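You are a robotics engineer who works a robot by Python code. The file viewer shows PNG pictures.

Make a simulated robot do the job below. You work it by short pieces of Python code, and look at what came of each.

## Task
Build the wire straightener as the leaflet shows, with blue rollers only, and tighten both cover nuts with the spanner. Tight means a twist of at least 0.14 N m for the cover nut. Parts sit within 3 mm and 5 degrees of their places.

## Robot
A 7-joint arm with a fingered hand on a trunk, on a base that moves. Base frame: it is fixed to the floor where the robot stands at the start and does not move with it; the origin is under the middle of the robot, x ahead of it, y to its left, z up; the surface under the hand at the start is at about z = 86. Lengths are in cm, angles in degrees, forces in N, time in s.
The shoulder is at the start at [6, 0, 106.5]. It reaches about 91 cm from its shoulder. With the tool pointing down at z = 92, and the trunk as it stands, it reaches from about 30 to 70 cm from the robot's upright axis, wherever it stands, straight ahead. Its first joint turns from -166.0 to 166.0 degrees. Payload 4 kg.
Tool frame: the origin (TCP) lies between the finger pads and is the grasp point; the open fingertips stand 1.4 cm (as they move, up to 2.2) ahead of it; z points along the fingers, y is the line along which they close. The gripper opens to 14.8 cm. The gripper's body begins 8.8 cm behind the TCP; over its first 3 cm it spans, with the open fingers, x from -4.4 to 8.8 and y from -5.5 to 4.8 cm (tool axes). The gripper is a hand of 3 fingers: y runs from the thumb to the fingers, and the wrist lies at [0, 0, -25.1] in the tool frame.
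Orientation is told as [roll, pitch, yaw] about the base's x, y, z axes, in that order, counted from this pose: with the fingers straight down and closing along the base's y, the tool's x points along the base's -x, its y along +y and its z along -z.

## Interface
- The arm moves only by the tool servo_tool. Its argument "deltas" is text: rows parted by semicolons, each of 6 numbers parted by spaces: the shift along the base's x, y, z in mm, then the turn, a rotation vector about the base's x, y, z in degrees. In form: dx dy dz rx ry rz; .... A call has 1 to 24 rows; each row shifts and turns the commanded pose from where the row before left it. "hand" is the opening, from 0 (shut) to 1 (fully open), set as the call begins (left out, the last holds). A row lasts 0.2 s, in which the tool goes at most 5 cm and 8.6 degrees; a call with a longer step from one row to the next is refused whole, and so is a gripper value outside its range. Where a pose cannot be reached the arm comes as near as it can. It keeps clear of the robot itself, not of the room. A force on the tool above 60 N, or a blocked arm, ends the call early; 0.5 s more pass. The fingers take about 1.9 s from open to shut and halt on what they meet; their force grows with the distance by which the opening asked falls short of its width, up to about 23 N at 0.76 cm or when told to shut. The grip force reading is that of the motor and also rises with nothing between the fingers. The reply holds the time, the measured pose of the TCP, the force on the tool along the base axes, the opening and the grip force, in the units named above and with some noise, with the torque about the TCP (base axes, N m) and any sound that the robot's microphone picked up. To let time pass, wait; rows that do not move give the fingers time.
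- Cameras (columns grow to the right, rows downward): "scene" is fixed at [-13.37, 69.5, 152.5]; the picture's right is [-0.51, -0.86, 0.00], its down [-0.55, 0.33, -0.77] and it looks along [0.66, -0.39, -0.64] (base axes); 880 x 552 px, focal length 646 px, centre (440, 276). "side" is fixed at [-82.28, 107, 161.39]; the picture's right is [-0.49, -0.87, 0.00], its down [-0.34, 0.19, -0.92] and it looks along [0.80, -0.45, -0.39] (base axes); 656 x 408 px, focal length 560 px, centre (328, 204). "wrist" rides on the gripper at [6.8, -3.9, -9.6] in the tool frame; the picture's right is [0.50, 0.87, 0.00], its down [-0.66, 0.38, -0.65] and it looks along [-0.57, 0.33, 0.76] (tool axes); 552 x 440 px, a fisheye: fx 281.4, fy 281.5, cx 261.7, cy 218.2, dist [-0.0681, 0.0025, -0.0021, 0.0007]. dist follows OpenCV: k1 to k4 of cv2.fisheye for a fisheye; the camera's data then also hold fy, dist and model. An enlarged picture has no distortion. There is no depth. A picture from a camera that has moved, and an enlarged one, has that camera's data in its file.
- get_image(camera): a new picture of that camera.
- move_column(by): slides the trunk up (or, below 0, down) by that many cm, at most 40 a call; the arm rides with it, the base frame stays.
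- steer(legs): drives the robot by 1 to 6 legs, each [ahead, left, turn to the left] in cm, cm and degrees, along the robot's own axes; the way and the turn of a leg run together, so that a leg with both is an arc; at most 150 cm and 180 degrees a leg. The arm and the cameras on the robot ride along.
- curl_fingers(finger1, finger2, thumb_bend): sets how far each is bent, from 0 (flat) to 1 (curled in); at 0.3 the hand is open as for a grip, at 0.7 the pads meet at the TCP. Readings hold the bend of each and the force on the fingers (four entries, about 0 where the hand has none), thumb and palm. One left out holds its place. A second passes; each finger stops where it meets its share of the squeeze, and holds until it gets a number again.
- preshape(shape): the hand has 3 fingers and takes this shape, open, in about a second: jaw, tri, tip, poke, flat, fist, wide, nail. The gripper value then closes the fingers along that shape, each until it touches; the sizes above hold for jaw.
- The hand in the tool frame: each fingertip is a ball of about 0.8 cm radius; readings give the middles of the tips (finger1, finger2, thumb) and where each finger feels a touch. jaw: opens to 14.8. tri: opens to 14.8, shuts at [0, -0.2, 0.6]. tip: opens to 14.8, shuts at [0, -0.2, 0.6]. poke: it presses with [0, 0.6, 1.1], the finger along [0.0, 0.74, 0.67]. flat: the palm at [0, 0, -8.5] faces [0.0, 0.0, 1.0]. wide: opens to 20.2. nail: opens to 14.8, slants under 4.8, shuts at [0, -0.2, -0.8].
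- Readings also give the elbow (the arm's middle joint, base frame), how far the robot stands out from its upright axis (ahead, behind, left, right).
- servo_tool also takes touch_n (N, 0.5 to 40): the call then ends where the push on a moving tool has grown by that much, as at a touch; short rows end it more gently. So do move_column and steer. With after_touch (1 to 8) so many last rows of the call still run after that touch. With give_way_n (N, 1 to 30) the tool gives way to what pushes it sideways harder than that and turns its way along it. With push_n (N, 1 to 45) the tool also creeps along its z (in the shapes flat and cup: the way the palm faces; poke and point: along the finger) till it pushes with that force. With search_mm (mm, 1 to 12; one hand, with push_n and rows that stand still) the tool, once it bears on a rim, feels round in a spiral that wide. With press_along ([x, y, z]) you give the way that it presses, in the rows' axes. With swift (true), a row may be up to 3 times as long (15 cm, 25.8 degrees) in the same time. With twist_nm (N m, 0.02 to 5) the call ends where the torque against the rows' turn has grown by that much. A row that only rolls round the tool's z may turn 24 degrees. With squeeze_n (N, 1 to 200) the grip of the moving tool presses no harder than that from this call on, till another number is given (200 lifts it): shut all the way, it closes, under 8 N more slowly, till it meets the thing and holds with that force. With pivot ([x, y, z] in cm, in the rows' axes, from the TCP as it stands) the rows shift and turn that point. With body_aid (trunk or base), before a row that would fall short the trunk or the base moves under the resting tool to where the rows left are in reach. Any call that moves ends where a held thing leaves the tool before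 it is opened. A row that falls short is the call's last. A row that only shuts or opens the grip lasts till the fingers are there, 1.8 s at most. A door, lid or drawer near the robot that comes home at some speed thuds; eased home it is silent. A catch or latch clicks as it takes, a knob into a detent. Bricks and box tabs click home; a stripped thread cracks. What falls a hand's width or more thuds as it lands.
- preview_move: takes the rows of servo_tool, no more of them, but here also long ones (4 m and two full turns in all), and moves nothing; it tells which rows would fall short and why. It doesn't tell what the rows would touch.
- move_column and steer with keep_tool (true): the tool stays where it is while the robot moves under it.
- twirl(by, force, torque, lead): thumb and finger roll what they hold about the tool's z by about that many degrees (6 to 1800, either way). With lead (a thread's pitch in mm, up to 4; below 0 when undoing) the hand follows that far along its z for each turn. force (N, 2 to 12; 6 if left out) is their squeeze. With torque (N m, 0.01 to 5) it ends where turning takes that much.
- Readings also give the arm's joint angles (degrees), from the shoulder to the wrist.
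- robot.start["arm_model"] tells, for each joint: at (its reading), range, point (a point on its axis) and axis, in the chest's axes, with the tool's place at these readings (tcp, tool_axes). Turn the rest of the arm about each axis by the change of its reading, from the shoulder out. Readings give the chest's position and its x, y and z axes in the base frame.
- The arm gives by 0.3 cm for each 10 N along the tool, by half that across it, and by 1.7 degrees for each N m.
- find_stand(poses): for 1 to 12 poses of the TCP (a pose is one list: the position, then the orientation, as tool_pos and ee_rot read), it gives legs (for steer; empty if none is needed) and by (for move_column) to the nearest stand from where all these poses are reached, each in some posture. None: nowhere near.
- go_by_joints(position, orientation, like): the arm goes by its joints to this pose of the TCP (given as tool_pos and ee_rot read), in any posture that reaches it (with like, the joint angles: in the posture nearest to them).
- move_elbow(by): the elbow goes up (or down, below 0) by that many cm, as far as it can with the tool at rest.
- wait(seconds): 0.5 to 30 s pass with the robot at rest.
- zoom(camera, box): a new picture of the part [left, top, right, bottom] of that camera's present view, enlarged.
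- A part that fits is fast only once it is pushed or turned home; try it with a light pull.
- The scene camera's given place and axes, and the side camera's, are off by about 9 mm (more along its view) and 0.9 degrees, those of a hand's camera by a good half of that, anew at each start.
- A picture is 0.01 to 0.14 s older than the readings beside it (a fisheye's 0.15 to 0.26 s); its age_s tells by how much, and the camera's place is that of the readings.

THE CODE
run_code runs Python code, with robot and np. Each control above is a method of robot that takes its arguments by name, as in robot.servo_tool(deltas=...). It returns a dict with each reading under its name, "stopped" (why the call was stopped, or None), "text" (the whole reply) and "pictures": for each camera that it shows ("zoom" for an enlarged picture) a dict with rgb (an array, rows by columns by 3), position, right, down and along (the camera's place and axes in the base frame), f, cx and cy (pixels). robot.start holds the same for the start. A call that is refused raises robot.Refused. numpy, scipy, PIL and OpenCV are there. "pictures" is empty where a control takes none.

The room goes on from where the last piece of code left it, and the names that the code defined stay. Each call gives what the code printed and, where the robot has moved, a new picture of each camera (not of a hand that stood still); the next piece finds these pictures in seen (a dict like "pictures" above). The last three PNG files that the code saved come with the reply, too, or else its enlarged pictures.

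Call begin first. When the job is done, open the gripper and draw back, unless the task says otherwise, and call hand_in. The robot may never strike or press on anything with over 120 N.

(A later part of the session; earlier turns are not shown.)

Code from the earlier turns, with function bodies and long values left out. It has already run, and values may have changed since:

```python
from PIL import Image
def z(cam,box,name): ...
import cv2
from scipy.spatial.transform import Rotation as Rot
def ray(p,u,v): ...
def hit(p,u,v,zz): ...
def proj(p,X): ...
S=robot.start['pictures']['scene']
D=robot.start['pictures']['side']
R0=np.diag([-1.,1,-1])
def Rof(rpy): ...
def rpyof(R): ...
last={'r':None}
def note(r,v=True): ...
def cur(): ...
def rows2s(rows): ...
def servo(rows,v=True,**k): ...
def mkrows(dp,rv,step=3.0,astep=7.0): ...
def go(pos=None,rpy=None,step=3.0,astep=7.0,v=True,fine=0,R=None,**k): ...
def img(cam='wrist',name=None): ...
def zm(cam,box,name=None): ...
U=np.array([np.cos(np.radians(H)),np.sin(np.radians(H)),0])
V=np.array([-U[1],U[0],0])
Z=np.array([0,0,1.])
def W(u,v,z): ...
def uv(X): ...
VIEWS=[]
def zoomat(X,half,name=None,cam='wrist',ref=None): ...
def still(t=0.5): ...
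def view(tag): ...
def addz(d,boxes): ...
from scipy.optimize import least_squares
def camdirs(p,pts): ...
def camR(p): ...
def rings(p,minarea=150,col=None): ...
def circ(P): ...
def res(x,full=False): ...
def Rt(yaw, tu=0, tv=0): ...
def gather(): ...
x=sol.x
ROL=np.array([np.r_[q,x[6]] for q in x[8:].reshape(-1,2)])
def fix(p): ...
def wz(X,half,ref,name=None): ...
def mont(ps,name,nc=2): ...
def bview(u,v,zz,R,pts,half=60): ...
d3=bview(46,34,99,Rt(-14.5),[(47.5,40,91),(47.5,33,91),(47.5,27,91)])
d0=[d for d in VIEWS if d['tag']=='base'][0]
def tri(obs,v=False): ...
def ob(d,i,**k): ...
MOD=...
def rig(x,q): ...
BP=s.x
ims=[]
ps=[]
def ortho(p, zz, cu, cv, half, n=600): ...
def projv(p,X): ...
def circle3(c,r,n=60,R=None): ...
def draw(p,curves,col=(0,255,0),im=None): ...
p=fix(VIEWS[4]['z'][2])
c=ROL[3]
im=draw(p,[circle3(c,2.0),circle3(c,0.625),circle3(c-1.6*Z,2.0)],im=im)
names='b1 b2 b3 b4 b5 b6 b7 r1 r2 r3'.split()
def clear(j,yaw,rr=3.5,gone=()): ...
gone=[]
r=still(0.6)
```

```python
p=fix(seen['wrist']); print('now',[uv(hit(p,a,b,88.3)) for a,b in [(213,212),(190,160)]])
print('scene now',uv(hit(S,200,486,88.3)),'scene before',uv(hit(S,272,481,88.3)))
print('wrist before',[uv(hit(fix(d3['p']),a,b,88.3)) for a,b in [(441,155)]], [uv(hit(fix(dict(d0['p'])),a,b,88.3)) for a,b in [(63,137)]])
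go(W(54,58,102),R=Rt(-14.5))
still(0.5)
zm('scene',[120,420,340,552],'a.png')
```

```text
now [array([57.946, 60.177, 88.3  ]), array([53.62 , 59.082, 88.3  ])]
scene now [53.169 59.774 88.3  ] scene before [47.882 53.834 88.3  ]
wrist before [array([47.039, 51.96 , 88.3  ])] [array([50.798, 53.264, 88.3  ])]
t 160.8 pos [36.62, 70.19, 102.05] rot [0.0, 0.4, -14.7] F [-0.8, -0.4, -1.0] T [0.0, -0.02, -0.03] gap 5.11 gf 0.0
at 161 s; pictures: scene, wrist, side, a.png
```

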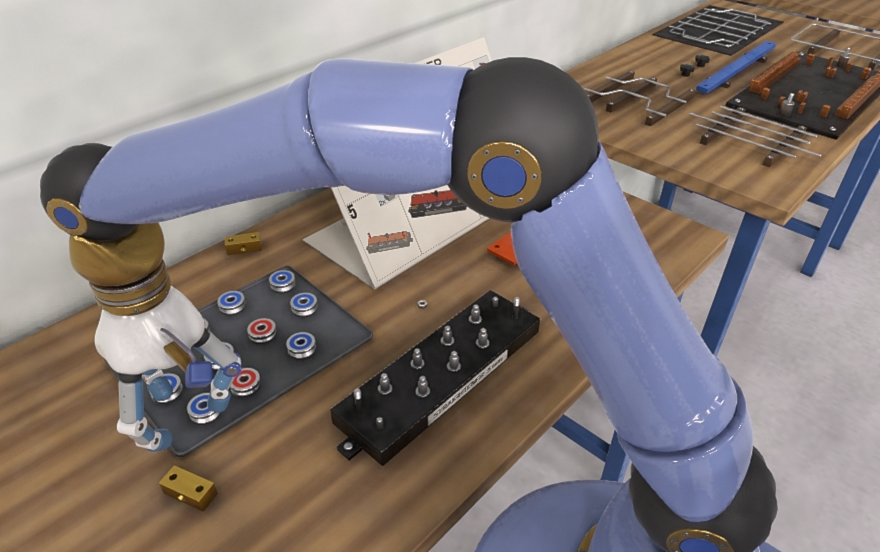

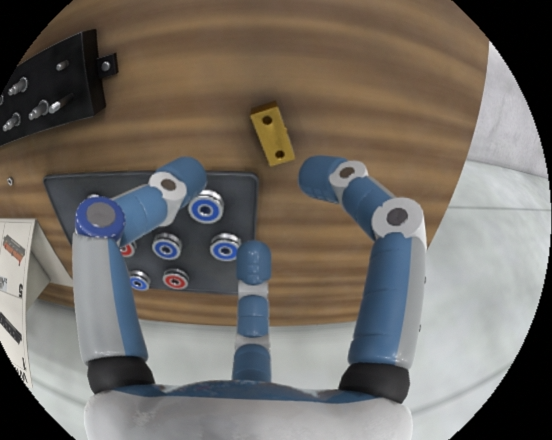

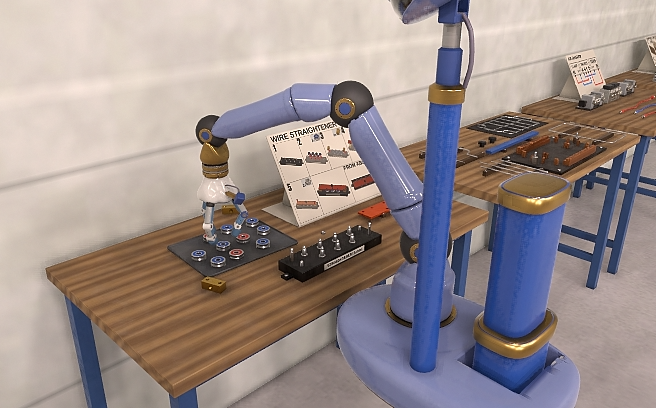

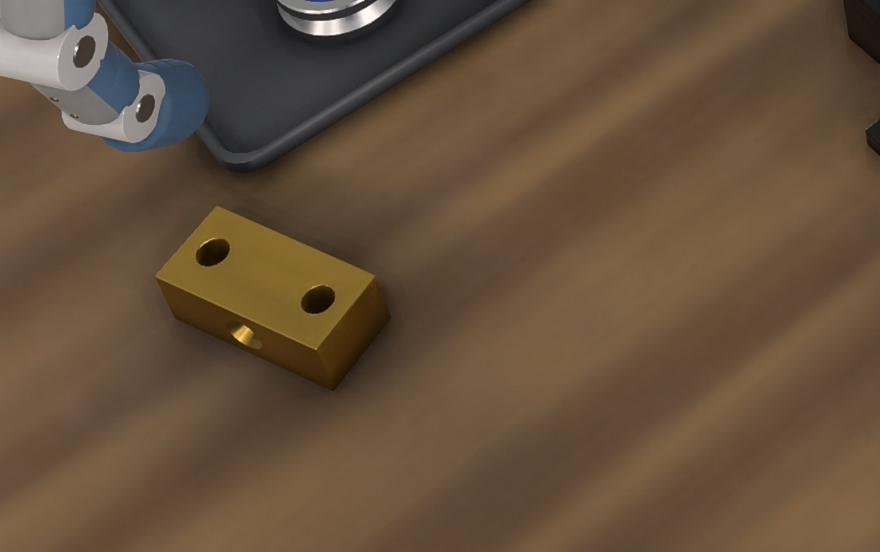

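```python
from scipy.ndimage import map_coordinates
def blue(p):
    im=cv2.GaussianBlur(p['rgb'].astype(np.float32),(0,0),0.8)
    return np.clip(((im[...,2]-im[...,1])/(im[...,2]+10)-0.0),0,1)
def ringfit(p,c0,R0_=np.eye(3),free='xy',radii=((1.581,-1),(0.90,1)),srch=(0.5,0.25,0.12,0.06),show=None):
    Bm=blue(p); c=np.array(c0,float); Rr=R0_.copy()
    t=np.linspace(0,2*np.pi,90,endpoint=False); e=np.c_[np.cos(t),np.sin(t),0*t]
    for sr in srch:
        DD=[];RR=[]
        for rad,sg in radii:
            s=np.linspace(-sr,sr,61)
            P=c+((rad+s)[None,:,None]*e[:,None,:])@Rr.T
            q=projv(p,P.reshape(-1,3))-0.5
            val=map_coordinates(Bm,[q[:,1],q[:,0]],order=1,cval=0).reshape(90,61)
            k=max(1,int(round(0.035/(s[1]-s[0]))))
            g=sg*(val[:,2*k:]-val[:,:-2*k]); i=g.argmax(1)
            for a in range(90):
                hi=val[a,i[a]+2*k] if sg>0 else val[a,i[a]]; lo=val[a,i[a]] if sg>0 else val[a,i[a]+2*k]
                if g[a,i[a]]>0.2 and hi>0.33 and lo<0.17:
                    w=np.clip(g[a]-0.6*g[a,i[a]],0,None); ii=(w*np.arange(len(w))).sum()/w.sum()+k
                    X=c+Rr@(e[a]*(rad+np.interp(ii,np.arange(61),s))); dd=X-p['position']; DD.append(dd/np.linalg.norm(dd)); RR.append(rad)
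        DD=np.array(DD);RR=np.array(RR)
        if len(DD)<20: return None
        def unp(x):
            if free=='xy': return c+np.r_[x[:2],0],Rr
            return c+x[:3],Rot.from_rotvec(Rr@np.r_[x[3:5],0]).as_matrix()@Rr
        def f(x):
            cc,R_=unp(x); n=R_[:,2]
            P=p['position']+DD*(((cc-p['position'])@n)/(DD@n))[:,None]
            return np.linalg.norm(P-cc,axis=1)-RR
        so=least_squares(f,np.zeros(2 if free=='xy' else 5),loss='cauchy',f_scale=max(0.015,sr/8))
        c,Rr=unp(so.x)
    if show: Image.fromarray(draw(p,[circle3(c,r_,R=Rr) for r_ in (1.581,0.9,2.0)])).save(show)
    return dict(c=c,R=Rr,n=len(DD),rms=float(np.median(abs(so.fun))),bias=[float(np.median(so.fun[RR==r_[0]])) for r_ in radii])
def look(X,half=55):
    r=still(0.5); ref=img('wrist'); return wz(X,half,ref)
j=3; yaw=-44
go(ROL[j]+[0,0,6],R=Rt(yaw)); go(ROL[j]+[0,0,2.5],R=Rt(yaw),fine=1)
p=look(ROL[j],60); f=ringfit(p,ROL[j],show='a.png'); print(f, f['c']-ROL[j])
f2=ringfit(p,f['c'],free='all',srch=(0.1,0.06)); print(f2)
```

```text
t 163.5 pos [53.15, 52.71, 94.22] rot [0.1, -0.2, -43.8] F [-0.5, 0.5, -1.0] T [0.0, -0.04, 0.02] gap 5.11 gf 0.1 
t 164.7 pos [53.1, 52.72, 90.43] rot [0.0, 0.1, -43.9] F [-0.2, 0.4, -0.6] T [-0.01, -0.01, 0.01] gap 5.11 gf 0.1 
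{'c': array([53.232, 52.734, 87.91 ]), 'R': array([[1., 0., 0.],
       [0., 1., 0.],
       [0., 0., 1.]]), 'n': 180, 'rms': 0.0067299369803363596, 'bias': [0.01331131007609676, 0.0011107408823774478]} [0.093 0.019 0.   ]
{'c': array([53.15 , 52.758, 88.031]), 'R': array([[ 1.   , -0.   , -0.007],
       [-0.   ,  1.   , -0.001],
       [ 0.007,  0.001,  1.   ]]), 'n': 180, 'rms': 0.004999144686323287, 'bias': [0.0028799752209742735, -0.0060743543508017805]}
at 165 s; pictures: scene, wrist, side, a.png
```

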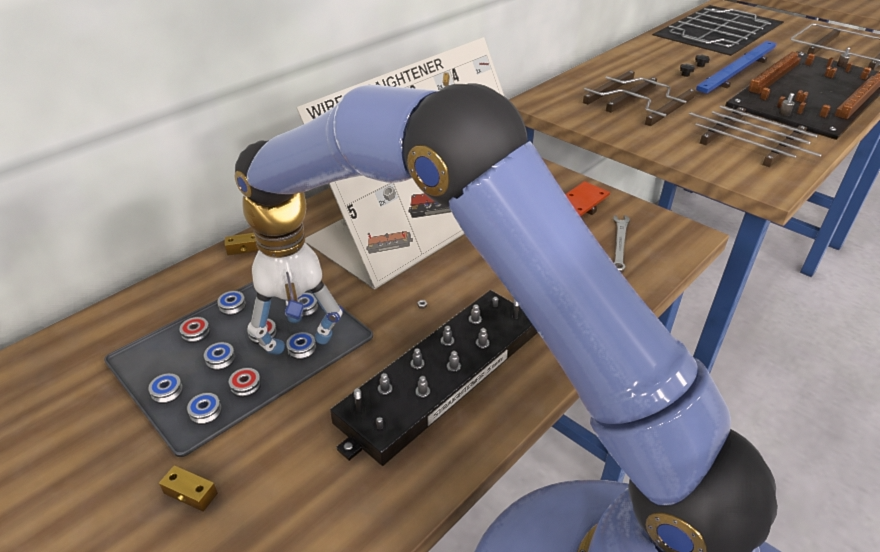

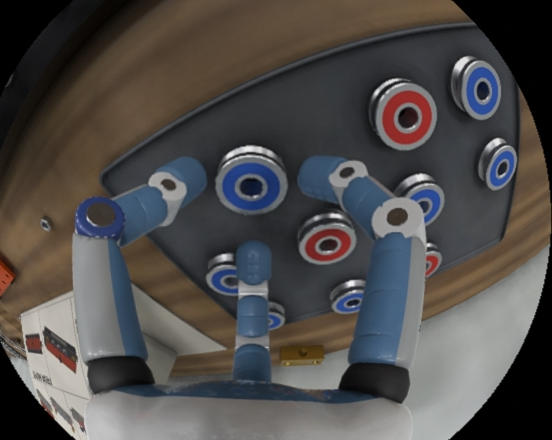

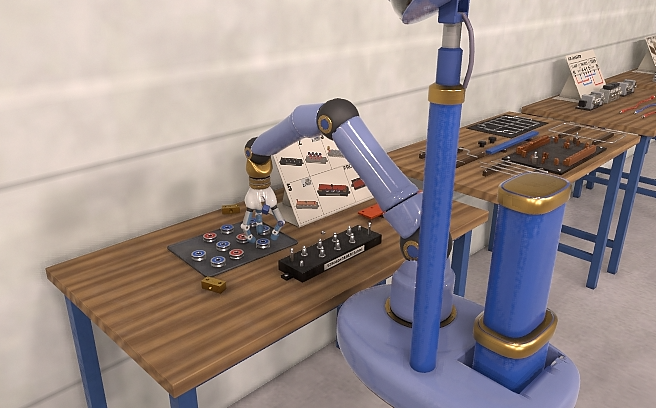

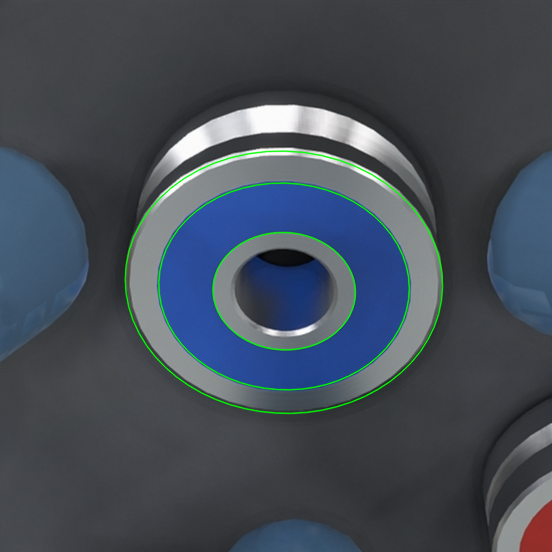

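```python
RAD=((1.597,-1),(0.903,1))
def inhand(p,r=None):
    # ring pose in tool frame
    pos,Rc=cur()
    f=ringfit(p,pos+Rc@np.array([0,0,0.1]),R0_=Rc@R0,free='xy',radii=RAD,srch=(0.5,0.25))
    if f is None: return None
    f=ringfit(p,f['c'],R0_=f['R'],free='all',radii=RAD,srch=(0.3,0.2,0.1,0.06),show='h.png')
    f['ct']=Rc.T@(f['c']-pos); f['nt']=Rc.T@f['R'][:,2]
    return f
f=ringfit(p,ROL[j],radii=RAD); c=f['c']
go([c[0],c[1],88.4],R=Rt(yaw),step=0.7,fine=1)
r=go([c[0],c[1],88.02],R=Rt(yaw),step=0.15,touch_n=2.5); print(r['finger forces'])
r=servo([[0]*6]*3,hand=0,squeeze_n=12); r=still(0.6); print(r['text'])
r=servo([[0,0,5,0,0,0]]*3+[[0,0,15,0,0,0]]*3)
p=look(cur()[0],60); f=inhand(p); print(f); print(last['r']['fingertips'],last['r']['finger forces'])
```

```text
t 166.9 pos [53.32, 52.63, 88.54] rot [0.1, -0.3, -44.4] F [-0.1, -0.5, -0.3] T [-0.03, -0.01, -0.01] gap 5.11 gf 0.2 
t 168.1 pos [53.31, 52.83, 88.0] rot [-0.2, 0.1, -43.8] F [-0.3, 0.2, 0.6] T [0.0, 0.0, -0.01] gap 5.11 gf 0.1 
[0.0, 0.4, 0.1, 0.0, 0.1, 0.1]
t 169.7 pos [53.31, 52.83, 87.96] rot [-0.2, 0.1, -43.8] F [-0.29, -0.17, 0.26] T [0.0, 0.01, 0.02] gap 3.75 gf 7.7 
t: 170.3
tool_pos: [53.31, 52.83, 87.96]
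ee_rot: [-0.2, 0.1, -43.8]
force: [0.0, -0.1, 0.6]
mean force: [-0.22, 0.22, 0.2]
ft_torque: [0.02, 0.0, -0.01]
finger_gap: 3.73
gripper_force: 8.4
shape: tri
bend: [0.61, 0.61, 0.6]
finger forces: [6.9, 7.5, 0.0, 0.1, 6.5, 0.1]
fingertips: [[2.17, 1.11, 0.53], [-2.09, 1.19, 0.53], [0.06, -2.63, 0.42]]
touch: [[1.65, 1.02, 0.54], [-1.67, 0.88, 0.51], [0.14, -2.09, 0.45]]
joint angles: [-5.8, 43.5, -3.8, 81.2, 3.2, 55.5, -29.9]
elbow: [26.0, 44.35, 128.23]
trunk travel left (down, up): [-50.0, 9.0]
robot x, y, heading: [-4.18, 34.3, 15.0]
stands out: [66.6, 33.7, 33.9, 32.6]
chest position: [-4.1, 34.13, 106.47]
chest axes: [[0.966, 0.2587, -0.0002], [-0.2587, 0.966, -0.0001], [0.0002, 0.0001, 1.0]]
t 171.9 pos [53.21, 52.78, 94.05] rot [-0.1, 0.1, -43.8] F [0.2, 0.3, -1.6] T [-0.01, -0.05, 0.03] gap 3.76 gf 11.4 
{'c': array([53.237, 52.688, 94.036]), 'R': array([[ 0.722,  0.692, -0.001],
       [-0.692,  0.722, -0.   ],
       [ 0.001,  0.001,  1.   ]]), 'n': 180, 'rms': 0.0026382235559886946, 'bias': [0.0015452528520258912, -0.0030357867905630997], 'ct': array([-0.061, -0.068, -0.035]), 'nt': array([ 0.003, -0.005, -1.   ])}
[[2.17, 1.11, 0.53], [-2.12, 1.33, 0.46], [0.06, -2.63, 0.42]] [9.8, 10.2, 0.0, 0.1, 9.5, 0.0]
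at 172 s; pictures: scene, wrist, side, h.png
```

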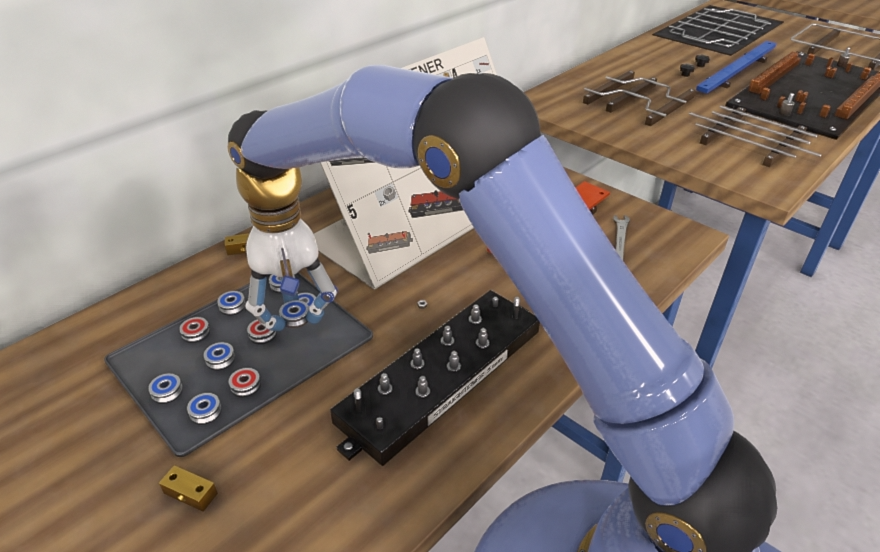

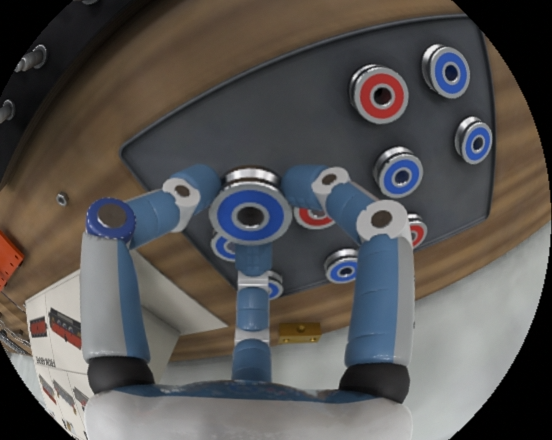

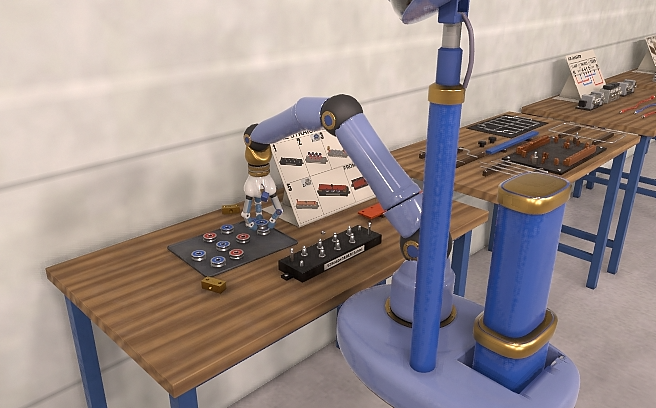

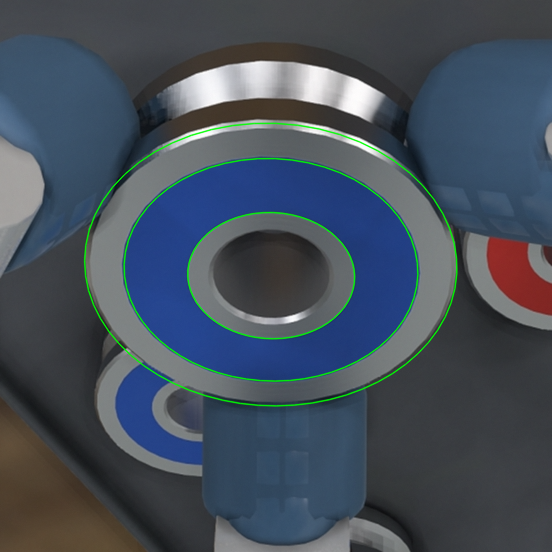

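```python
def pin(n,zz=91.52): return np.r_[rig(BP,MOD[n]),zz]
go(cur()[0]+[0,0,4])
go(pin('B4',98),R=Rt(-14))
print(pin('B4'))
for dx in (0.3,0.3,0.3,-0.3,-0.3,-0.3,1,1,-1,-1,0,0):
    p0=cur()[0]; r=servo([[dx,0,0,0,0,0],[0]*6],v=False); print(dx,(cur()[0]-p0)*10,r['ee_rot'],r['t'])
```

```text
t 173.2 pos [53.27, 52.91, 98.01] rot [-0.2, 0.1, -43.8] F [0.2, -0.3, -1.5] T [0.01, 0.02, 0.0] gap 3.76 gf 11.9 
t 175.4 pos [43.27, 29.34, 98.08] rot [-0.1, -0.2, -14.3] F [0.3, -0.7, -0.7] T [-0.01, 0.02, 0.0] gap 3.76 gf 11.8 
[43.298 29.444 91.52 ]
0.3 [0.4 0.1 0. ] [-0.2, -0.1, -14.2] 175.8
0.3 [ 0.9  0.4 -0.6] [-0.2, -0.1, -14.2] 176.3
0.3 [0. 0. 0.] [-0.2, -0.1, -14.2] 176.8
-0.3 [0. 0. 0.] [-0.2, -0.1, -14.2] 177.3
-0.3 [0. 0. 0.] [-0.2, -0.1, -14.2] 177.8
-0.3 [-1.2 -0.5 -0.7] [-0.2, -0.1, -14.2] 178.3
1 [0.  0.1 0. ] [-0.2, -0.1, -14.2] 178.8
1 [2.6 0.  0.2] [-0.2, -0.1, -14.2] 179.3
-1 [-1.5 -1.2 -0.5] [-0.2, -0.1, -14.2] 179.9
-1 [0.2 0.  0.1] [-0.2, -0.1, -14.2] 180.4
0 [ 0.   0.  -0.1] [-0.2, -0.1, -14.2] 181.0
0 [-0.1  0.   0. ] [-0.2, -0.1, -14.2] 181.5
at 182 s; pictures: scene, wrist, side
```

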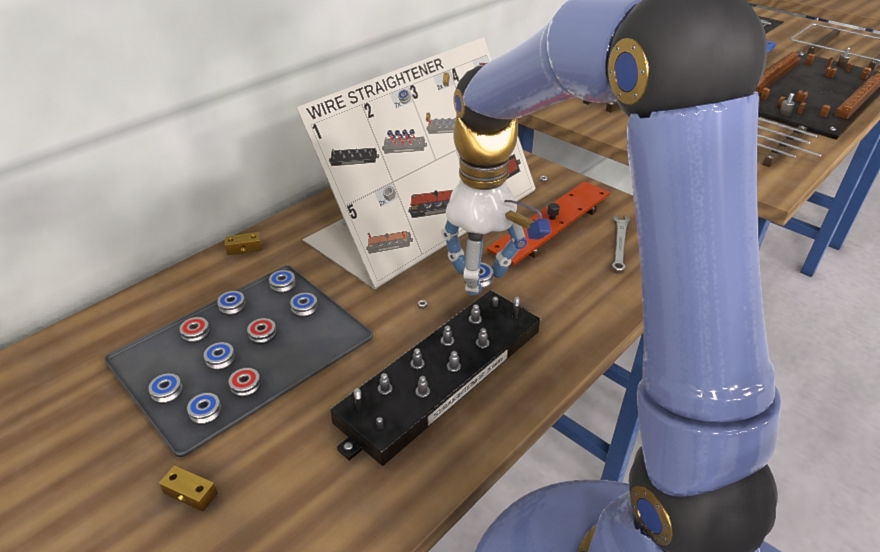

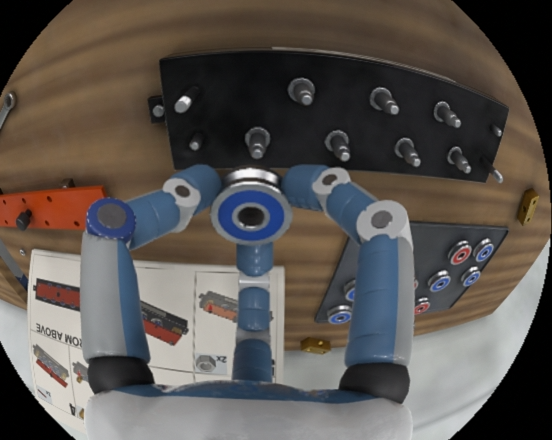

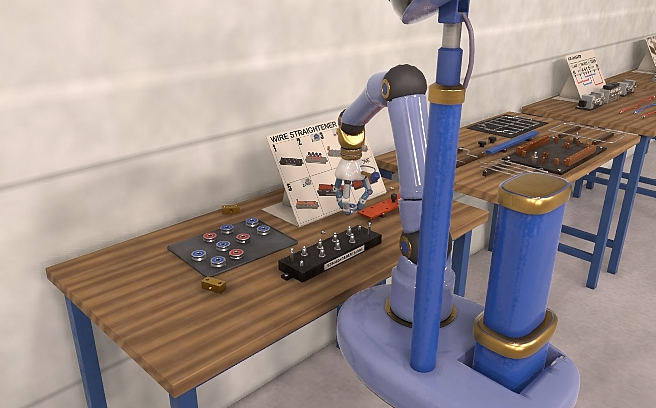

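```python
def settle(pos,R,tol=0.05,n=6,off=np.zeros(3),zt=0.15,v=True):
    # bring the tool point 'off' (tool frame) to pos
    for i in range(n):
        p,Rc=cur(); e=np.asarray(pos)-(p+Rc@off); rv=Rot.from_matrix(R@Rc.T).as_rotvec(degrees=True)
        if np.linalg.norm(e[:2])<tol and abs(e[2])<zt and np.linalg.norm(rv)<0.45: break
        g=1 if np.linalg.norm(e)>0.3 else 0.6
        gr=1 if np.linalg.norm(rv)>1 else (0.6 if np.linalg.norm(rv)>0.3 else 0)
        servo(mkrows(e*g,rv*gr,1.5,5)+[[0]*6],v=False)
    p,Rc=cur(); e=np.asarray(pos)-(p+Rc@off)
    if v: print('settled err',e,'rot',last['r']['ee_rot'],'n',i)
    return e
off=f['ct']+np.array([0,0,1.6])
go(pin('B4',93.9),R=Rt(-14),step=1.5)
settle(pin('B4',91.9),Rt(-14),off=off)
p=look(cur()[0]+[0,0,-1],75)
im=draw(p,[circle3(pin(n),0.3) for n in ('F3','B3','F2')]+[circle3(pin('SR',92.5),0.3),circle3(pin('DR',90.15),0.3)]); Image.fromarray(im).save('a.png')
for k in range(4):
    r=servo([[0,0,-2,0,0,0]]*4,touch_n=5)
    if r['stopped']: break
r=still(0.6); note(r); print(r['finger forces'])
```

```text
t 182.6 pos [43.27, 29.57, 93.96] rot [0.1, 0.1, -13.9] F [0.7, 0.1, -0.7] T [0.0, 0.02, -0.04] gap 3.77 gf 11.8 
settled err [-0.002 -0.036  0.045] rot [0.0, 0.1, -13.9] n 2
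t 185.7 pos [43.29, 29.5, 92.55] rot [0.0, 0.1, -13.9] F [-0.6, 0.2, -1.6] T [-0.03, 0.02, 0.0] gap 3.78 gf 12.2 
t 187.0 pos [43.24, 29.54, 91.83] rot [0.0, 0.1, -13.9] F [-0.1, -0.7, -1.3] T [0.0, 0.0, 0.02] gap 3.8 gf 12.1 
t 188.1 pos [43.24, 29.51, 91.06] rot [0.0, 0.2, -13.9] F [-0.6, 0.7, -1.4] T [-0.01, -0.02, 0.01] gap 3.8 gf 12.2 
t 189.5 pos [43.37, 29.62, 90.84] rot [0.0, 0.1, -14.0] F [0.8, 0.6, 1.1] T [0.02, 0.01, 0.01] gap 3.83 gf 12.6 STOP:stopped in row 4: the force on the tool changed by as much as was asked; the commanded pose now lies on the row's line, as far along as the tool got
t 190.1 pos [43.37, 29.62, 90.84] rot [0.0, 0.1, -14.0] F [0.15, -0.26, 0.32] T [-0.02, -0.01, -0.01] gap 3.83 gf 11.7 
[11.2, 10.5, 0.1, 0.0, 9.8, 0.0]
at 190 s; pictures: scene, wrist, side, a.png
```

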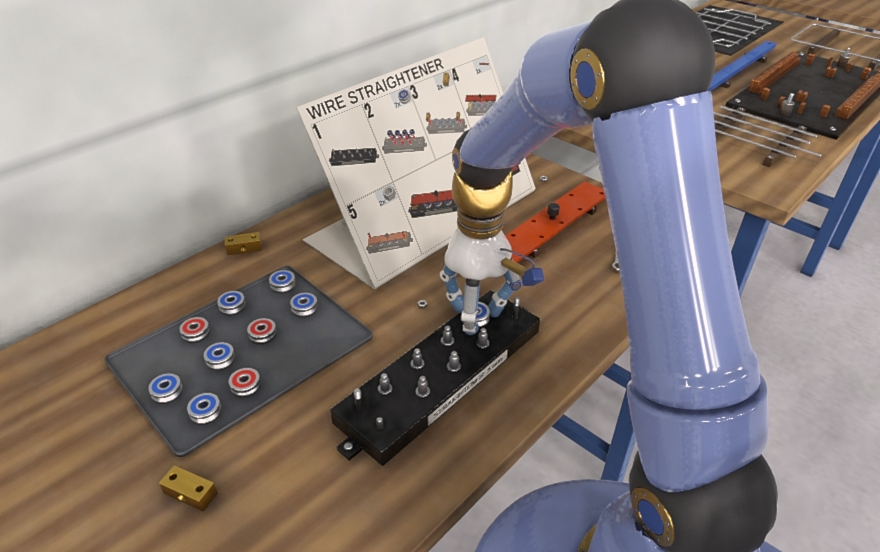

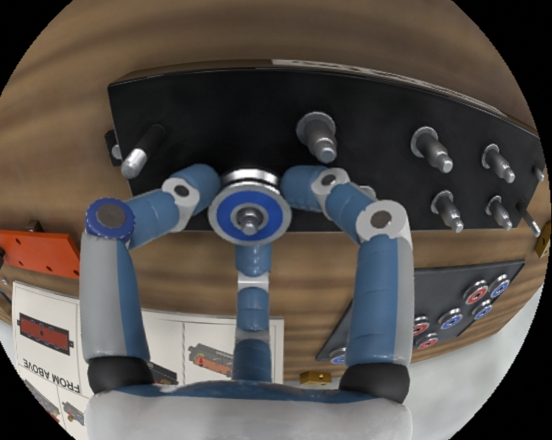

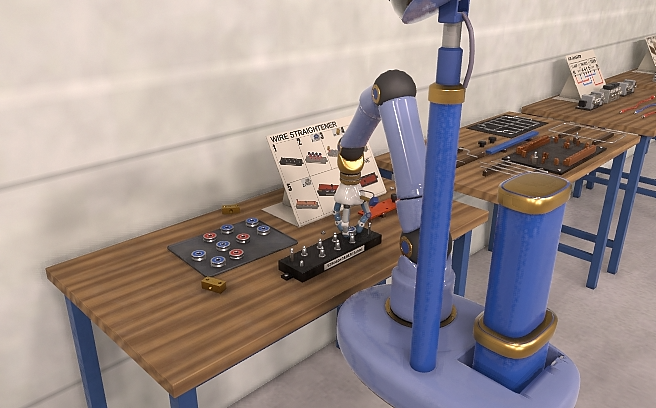

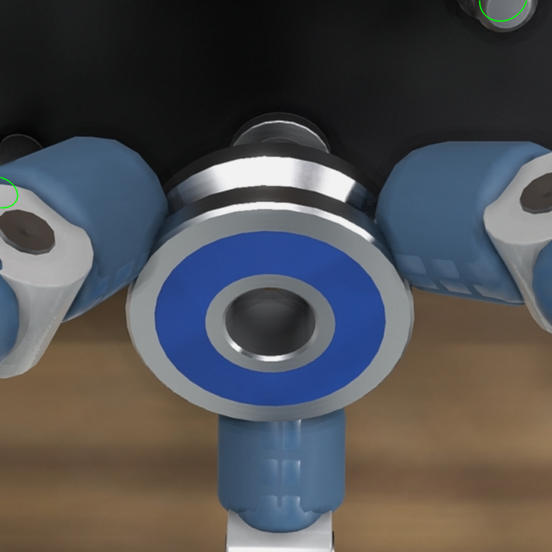

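```python
r=servo([[0]*6]*2,hand=0.33); 
r=servo([[0,0,5,0,0,0]]*3+[[0,0,10,0,0,0]]*1)
p=look(pin('B4',90.7),55)
f=ringfit(p,pin('B4',90.7),radii=RAD,srch=(0.4,0.2)); f=ringfit(p,f['c'],free='all',radii=RAD,srch=(0.2,0.1,0.06),show='a.png'); print(f,f['c']-pin('B4',90.7))
c=proj(S,pin('B4',90)); zm('scene',[c[0]-60,c[1]-45,c[0]+50,c[1]+30],'b.png')
```

```text
t 191.5 pos [43.37, 29.63, 90.84] rot [0.0, 0.1, -13.9] F [0.22, -0.27, 0.27] T [-0.02, 0.03, -0.01] gap 4.97 gf 0.1 
t 192.8 pos [43.26, 29.58, 93.19] rot [0.0, 0.1, -14.0] F [-0.5, 0.9, -0.3] T [0.02, 0.0, 0.0] gap 4.94 gf 0.0 
{'c': array([43.178, 29.39 , 90.794]), 'R': array([[ 1.   , -0.   , -0.005],
       [-0.   ,  1.   , -0.007],
       [ 0.005,  0.007,  1.   ]]), 'n': 176, 'rms': 0.0018720346134766808, 'bias': [0.0010452271619425524, -0.0023751840487827303]} [-0.12  -0.054  0.094]
at 193 s; pictures: scene, wrist, side, a.png, b.png
```

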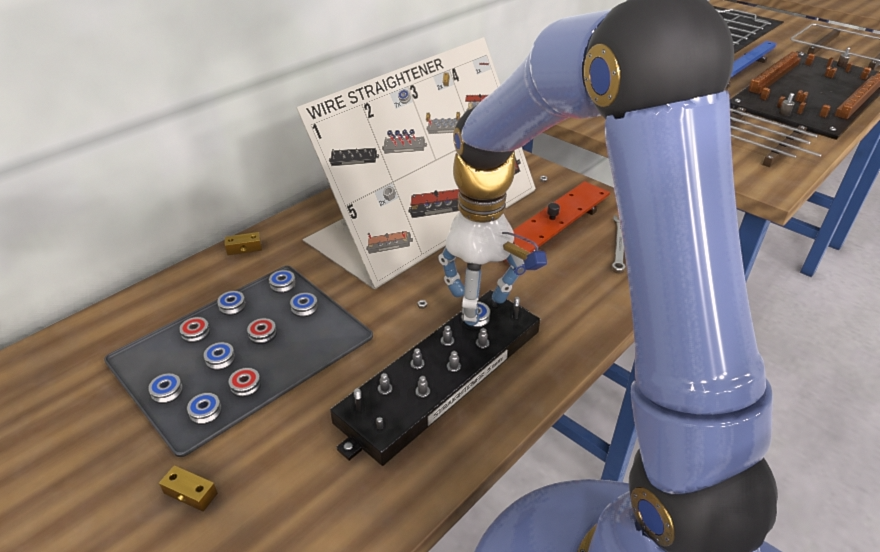

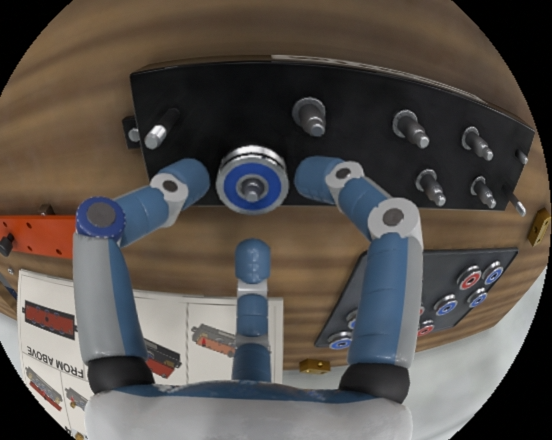

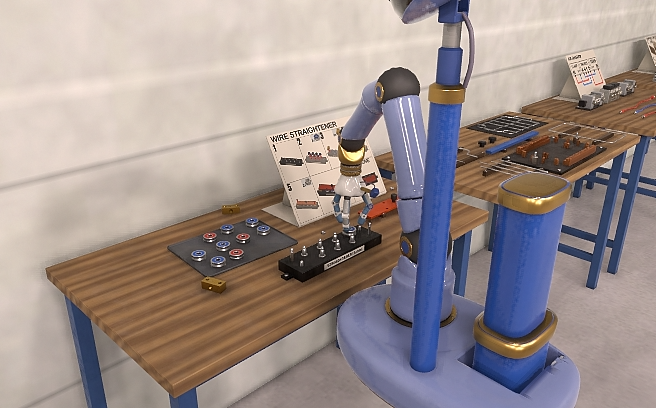

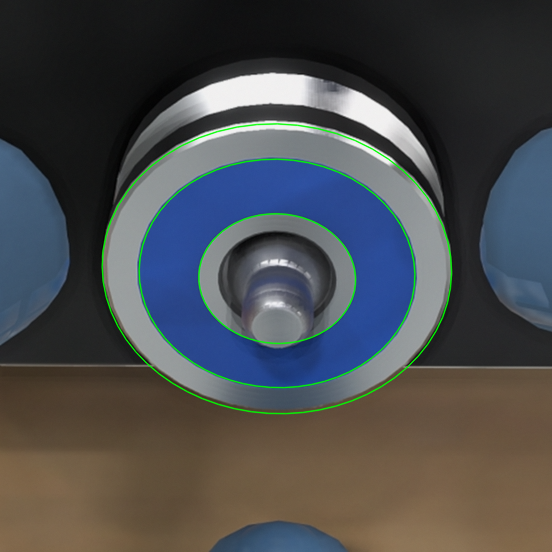

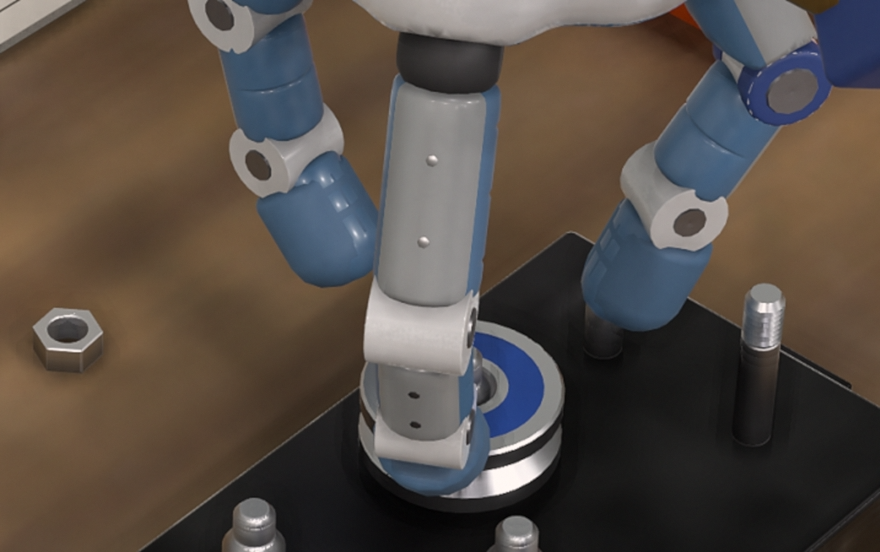

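```python
def up(zz,step=1.5):
    p,_=cur(); return servo(mkrows([0,0,zz-p[2]],[0,0,0],step),v=False)
def pick_roller(j,R,zg=88.02,hover=96):
    up(max(97,cur()[0][2]))
    r=go([ROL[j][0],ROL[j][1],hover],R=R,hand=0.35,v=False)
    r=go(ROL[j]+[0,0,2.6+zg-88.02],R=R,step=1.5)
    p=look(ROL[j],60); f=ringfit(p,ROL[j],radii=RAD,show='a.png')
    assert f is not None and f['n']>100 and np.linalg.norm(f['c']-ROL[j])<0.4,('roller not there',f)
    c=f['c']; print('found',c-ROL[j],f['n'])
    c=c-R[:,2]*np.array([1,1,0])*0.6
    go([c[0],c[1],zg+0.4],R=R,step=0.7,v=False,touch_n=4)
    assert not last['r']['stopped'],last['r']['stopped']
    settle([c[0],c[1],zg+0.3],R,tol=0.08,n=3)
    r=servo(mkrows([0,0,zg-cur()[0][2]],[0,0,0],0.15),touch_n=2.5)
    r=servo([[0]*6]*3,hand=0,squeeze_n=12,v=False); r=still(0.8); note(r); print(r['finger forces'])
    assert 3.4<r['finger_gap']<4.2
    r=servo([[0,0,5,0,0,0]]*3+[[0,0,12,0,0,0]]*3,v=False)
    p=look(cur()[0],60); f=inhand(p); print('in hand',f['ct'],f['nt'],f['n'],f['rms'])
    return f
def place_roller(n,f,yaw=-14,open_=0.33):
    nt=f['nt']; Rq=Rt(yaw)
    if abs(nt[2])<np.cos(np.radians(1.0)):
        a=Rq@nt; ax=np.cross(a,Z); Rq=Rot.from_rotvec(ax/np.linalg.norm(ax)*np.arccos(a@Z)).as_matrix()@Rq
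    off=f['ct']-1.6*nt
    up(97.5)
    go(pin(n,96)-Rq@off,R=Rq,v=False)
    go(pin(n,92.3)-Rq@off,R=Rq,step=1.5,v=False)
    p=look(cur()[0],60); f2=inhand(p); print('in hand',f2['ct'],f2['nt']); assert np.linalg.norm(f2['ct']-f['ct'])<0.15
    settle(pin(n,91.9),Rq,off=off)
    for k in range(4):
        r=servo([[0,0,-2,0,0,0]]*5,touch_n=5,v=False)
        if r['stopped']: break
    r=still(0.5); note(r); pp,Rc=cur(); top=(pp+Rc@f['ct'])[2]; print('top at',top)
    assert top<91.05,'not seated'
    servo([[0]*6]*2,hand=open_,v=False)
    servo([[0,0,5,0,0,0]]*3+[[0,0,10,0,0,0]]*1,v=False)
    p=look(pin(n,90.8),55)
    g=ringfit(p,pin(n,90.8),radii=RAD,srch=(0.4,0.2)); g=ringfit(p,g['c'],free='all',radii=RAD,srch=(0.2,0.1,0.06),show='b.png'); print(n,'seat',g['c']-pin(n,90.8),g['R'][:,2])
    SEAT[n]=g['c']; up(97)
SEAT={'B4':f['c']}
f=pick_roller(4,Rt(-70))
place_roller('B3',f)
```

```text
t 197.8 pos [61.17, 48.98, 90.54] rot [0.2, 0.1, -70.1] F [-0.3, 0.2, -0.4] T [0.0, 0.0, 0.0] gap 5.0 gf 0.0 
found [0.001 0.036 0.   ] 180
settled err [-0.027  0.057 -0.11 ] rot [0.2, -0.1, -69.9] n 1
t 201.0 pos [61.27, 49.01, 87.82] rot [0.2, -0.1, -69.9] F [0.4, 0.0, 1.9] T [0.05, 0.0, -0.03] gap 4.99 gf 0.0 
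t 202.9 pos [61.22, 48.97, 87.91] rot [0.1, -0.1, -69.9] F [-0.62, -0.65, 0.87] T [-0.01, 0.02, 0.0] gap 3.46 gf 12.2 
[10.4, 10.4, 0.0, 0.0, 12.6, 0.1]
in hand [-0.05   0.104  0.002] [ 0.007 -0.002 -1.   ] 180 0.0033880109461592034
in hand [ 0.076 -0.021 -0.044] [ 0.006 -0.001 -1.   ]
Traceback (most recent call last):
  File "code30", line 43, in <module>
    place_roller('B3',f)
    ~~~~~~~~~~~~^^^^^^^^
  File "code30", line 29, in place_roller
    p=look(cur()[0],60); f2=inhand(p); print('in hand',f2['ct'],f2['nt']); assert np.linalg.norm(f2['ct']-f['ct'])<0.15
                                                                                  ^^^^^^^^^^^^^^^^^^^^^^^^^^^^^^^^^^^^^
AssertionError
at 210 s; pictures: scene, wrist, side, a.png, h.png
```

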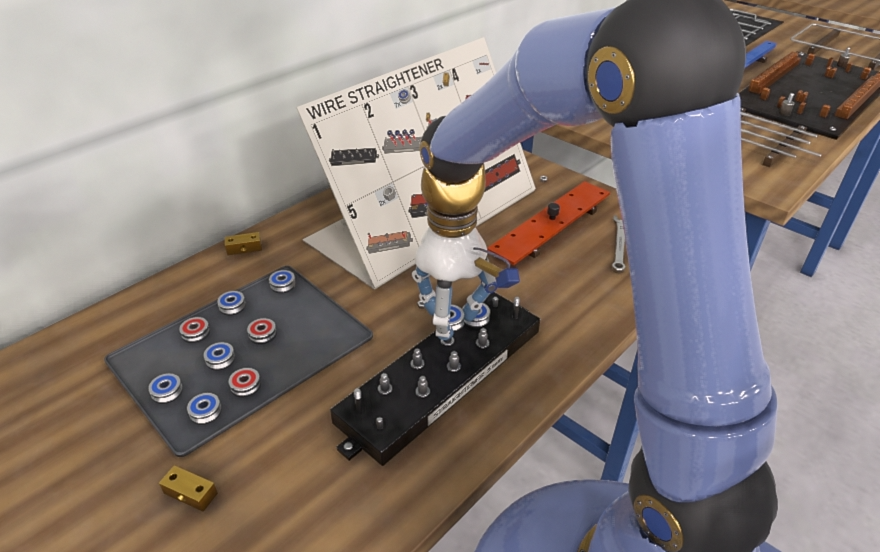

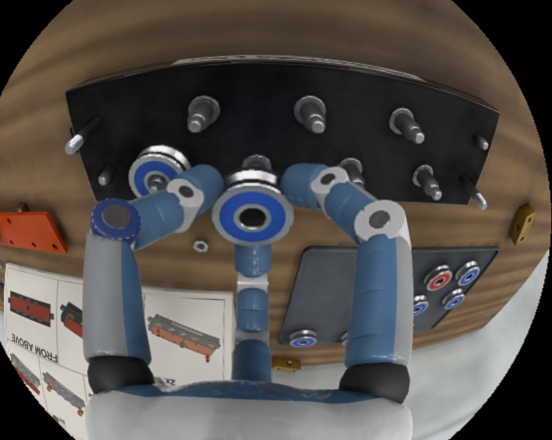

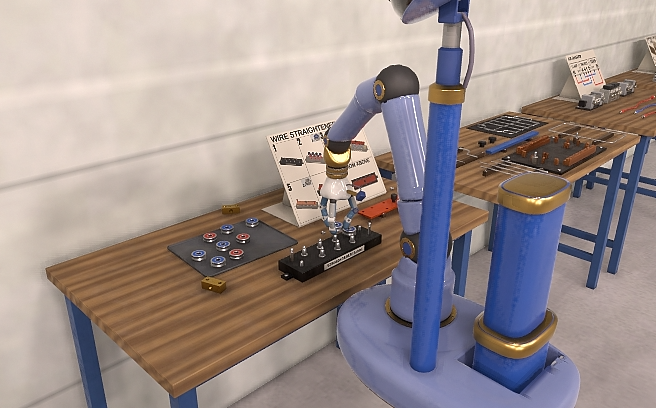

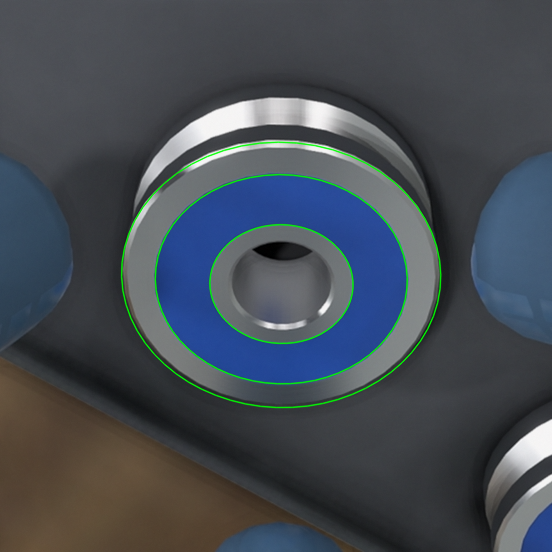

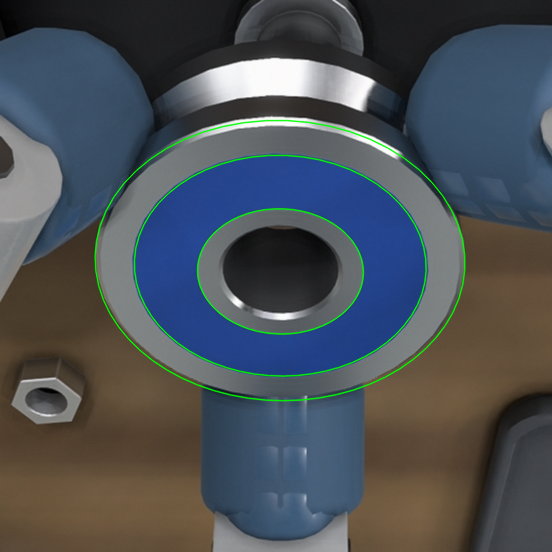

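```python
for d in VIEWS:
    r=d['r']; Rc=Rof(r['ee_rot']); print(Rc.T@(d['p']['position']-np.array(r['tool_pos'])), Rc.T@d['p']['along'])
for i in range(3):
    p=look(cur()[0],60); f2=inhand(p); print(f2['ct'],f2['nt'],last['r']['fingertips'],last['r']['finger forces'],last['r']['finger_gap'])
```

```text
[ 6.78  -3.763 -9.598] [-0.567  0.328  0.756]
[ 6.742 -3.909 -9.642] [-0.565  0.33   0.756]
[ 6.742 -3.914 -9.59 ] [-0.568  0.327  0.756]
[ 6.845 -3.856 -9.495] [-0.567  0.327  0.756]
[ 6.789 -3.878 -9.519] [-0.566  0.327  0.757]
[ 6.828 -3.962 -9.498] [-0.567  0.326  0.757]
[ 6.791 -4.034 -9.566] [-0.568  0.328  0.755]
[ 6.79  -3.885 -9.592] [-0.566  0.328  0.757]
[ 6.975 -3.855 -9.738] [-0.566  0.326  0.757]
[ 6.646 -3.895 -9.443] [-0.568  0.326  0.756]
[ 6.71  -3.859 -9.59 ] [-0.567  0.326  0.756]
[ 6.781 -3.789 -9.539] [-0.565  0.327  0.757]
[ 6.671 -3.821 -9.535] [-0.565  0.327  0.758]
[ 6.87  -3.984 -9.549] [-0.566  0.327  0.757]
[ 6.839 -3.916 -9.536] [-0.566  0.327  0.757]
[ 6.887 -4.068 -9.518] [-0.566  0.326  0.757]
[ 6.668 -3.923 -9.599] [-0.565  0.325  0.758]
[ 6.818 -3.93  -9.592] [-0.568  0.326  0.756]
[ 6.761 -3.915 -9.61 ] [-0.566  0.327  0.757]
[ 6.776 -3.917 -9.496] [-0.566  0.326  0.757]
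[ 6.779 -3.834 -9.67 ] [-0.565  0.326  0.758]
[ 0.076 -0.022 -0.034] [ 0.007 -0.001 -1.   ] [[2.1, 1.25, 0.62], [-2.2, 1.37, 0.53], [-0.02, -2.38, 0.58]] [10.1, 9.9, 0.0, 0.0, 11.1, 0.1] 3.44
[ 0.066 -0.041 -0.058] [-0.003 -0.013 -1.   ] [[2.06, 1.18, 0.55], [-2.2, 1.37, 0.53], [-0.02, -2.38, 0.58]] [11.3, 10.9, 0.0, 0.0, 11.6, 0.1] 3.51
[ 0.065 -0.041 -0.059] [-0.004 -0.014 -1.   ] [[2.06, 1.18, 0.55], [-2.2, 1.37, 0.53], [-0.02, -2.38, 0.58]] [11.4, 10.9, 0.1, 0.0, 11.4, 0.0] 3.51
at 212 s; pictures: scene, wrist, side, h.png
```

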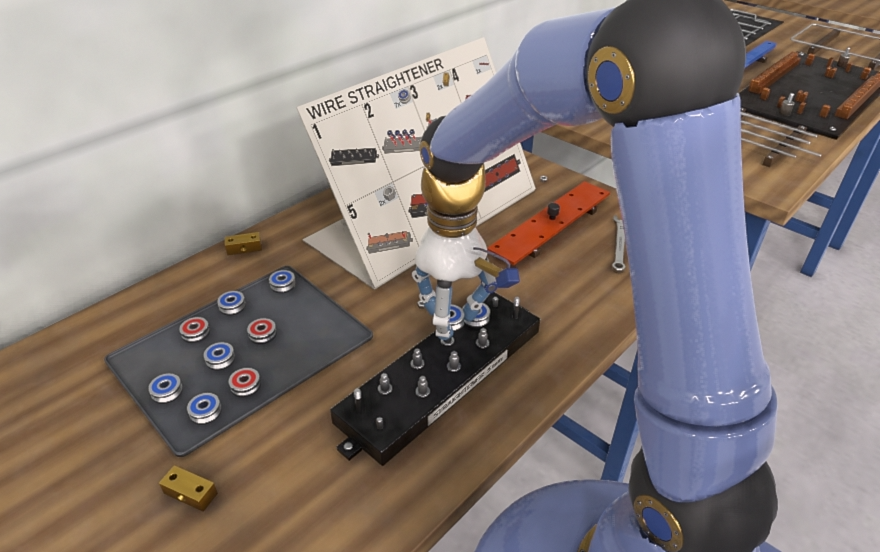

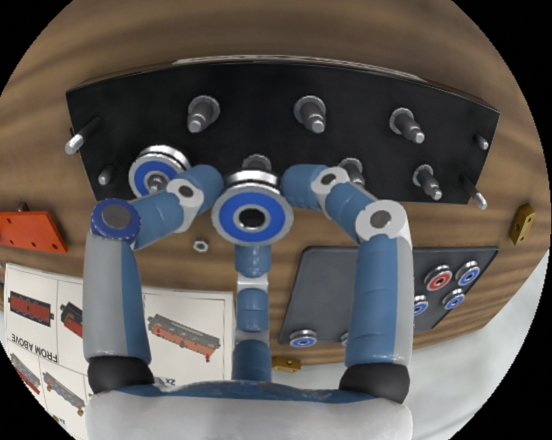

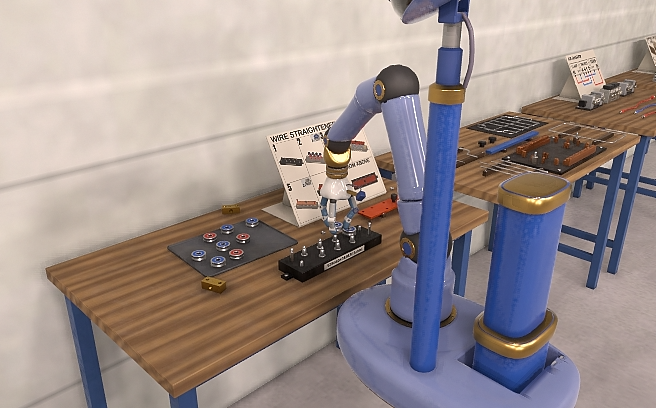

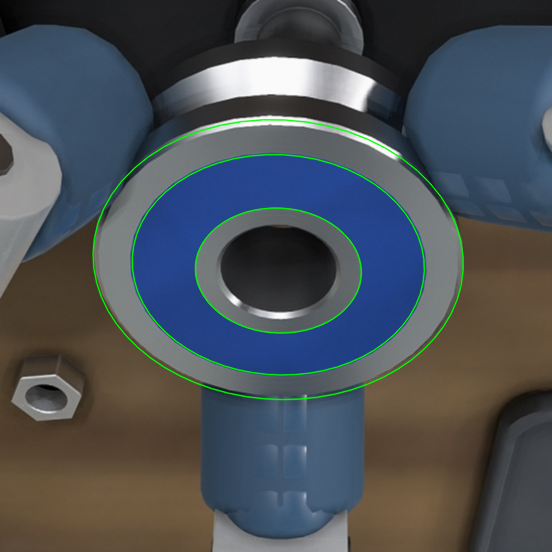

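```python
CT=np.mean([Rof(d['r']['ee_rot']).T@(d['p']['position']-np.array(d['r']['tool_pos'])) for d in VIEWS],0)
CR=Rot.from_matrix([Rof(d['r']['ee_rot']).T@camR(d['p']) for d in VIEWS]).mean().as_matrix()
print(CT,CR)
OBS0=gather()
for wp,wr in ((0,0),(0.5,0),(1,0),(0.5,0.5),(1,1),(0,1)):
    OBS=[]
    for vi,j,c,Rm,dd in OBS0:
        r=VIEWS[vi]['r']; Rc=Rof(r['ee_rot']); c2=np.array(r['tool_pos'])+Rc@CT; R2=Rc@CR
        Rn=Rm@Rot.from_rotvec(wr*Rot.from_matrix(Rm.T@R2).as_rotvec()).as_matrix()
        OBS.append((vi,j,c*(1-wp)+wp*c2,Rn,dd))
    s=least_squares(res,x,loss='soft_l1',f_scale=0.05); print(wp,wr,s.x[:8],res(s.x,True).std(0))
```

```text
[ 6.785 -3.9   -9.567] [[ 0.5   -0.655 -0.566]
 [ 0.866  0.378  0.327]
 [-0.    -0.654  0.757]]
0 0 [ 0.326 -0.421 -1.076 -0.402  0.515 -0.117 87.91   1.581] [0.059 0.066 0.027]
0.5 0 [ 0.349 -0.341 -1.139 -0.323  0.46  -0.182 87.98   1.582] [0.044 0.037 0.027]
1 0 [ 0.381 -0.26  -1.192 -0.234  0.393 -0.242 88.045  1.583] [0.055 0.025 0.027]
0.5 0.5 [ 0.366 -0.356 -1.115 -0.322  0.424 -0.22  87.964  1.581] [0.036 0.039 0.027]
1 1 [ 0.411 -0.281 -1.18  -0.235  0.339 -0.345 88.022  1.583] [0.047 0.031 0.028]
0 1 [ 0.36  -0.427 -0.997 -0.382  0.429 -0.146 87.905  1.576] [0.048 0.074 0.027]
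at 212 s; pictures: none, as the robot has not moved
```

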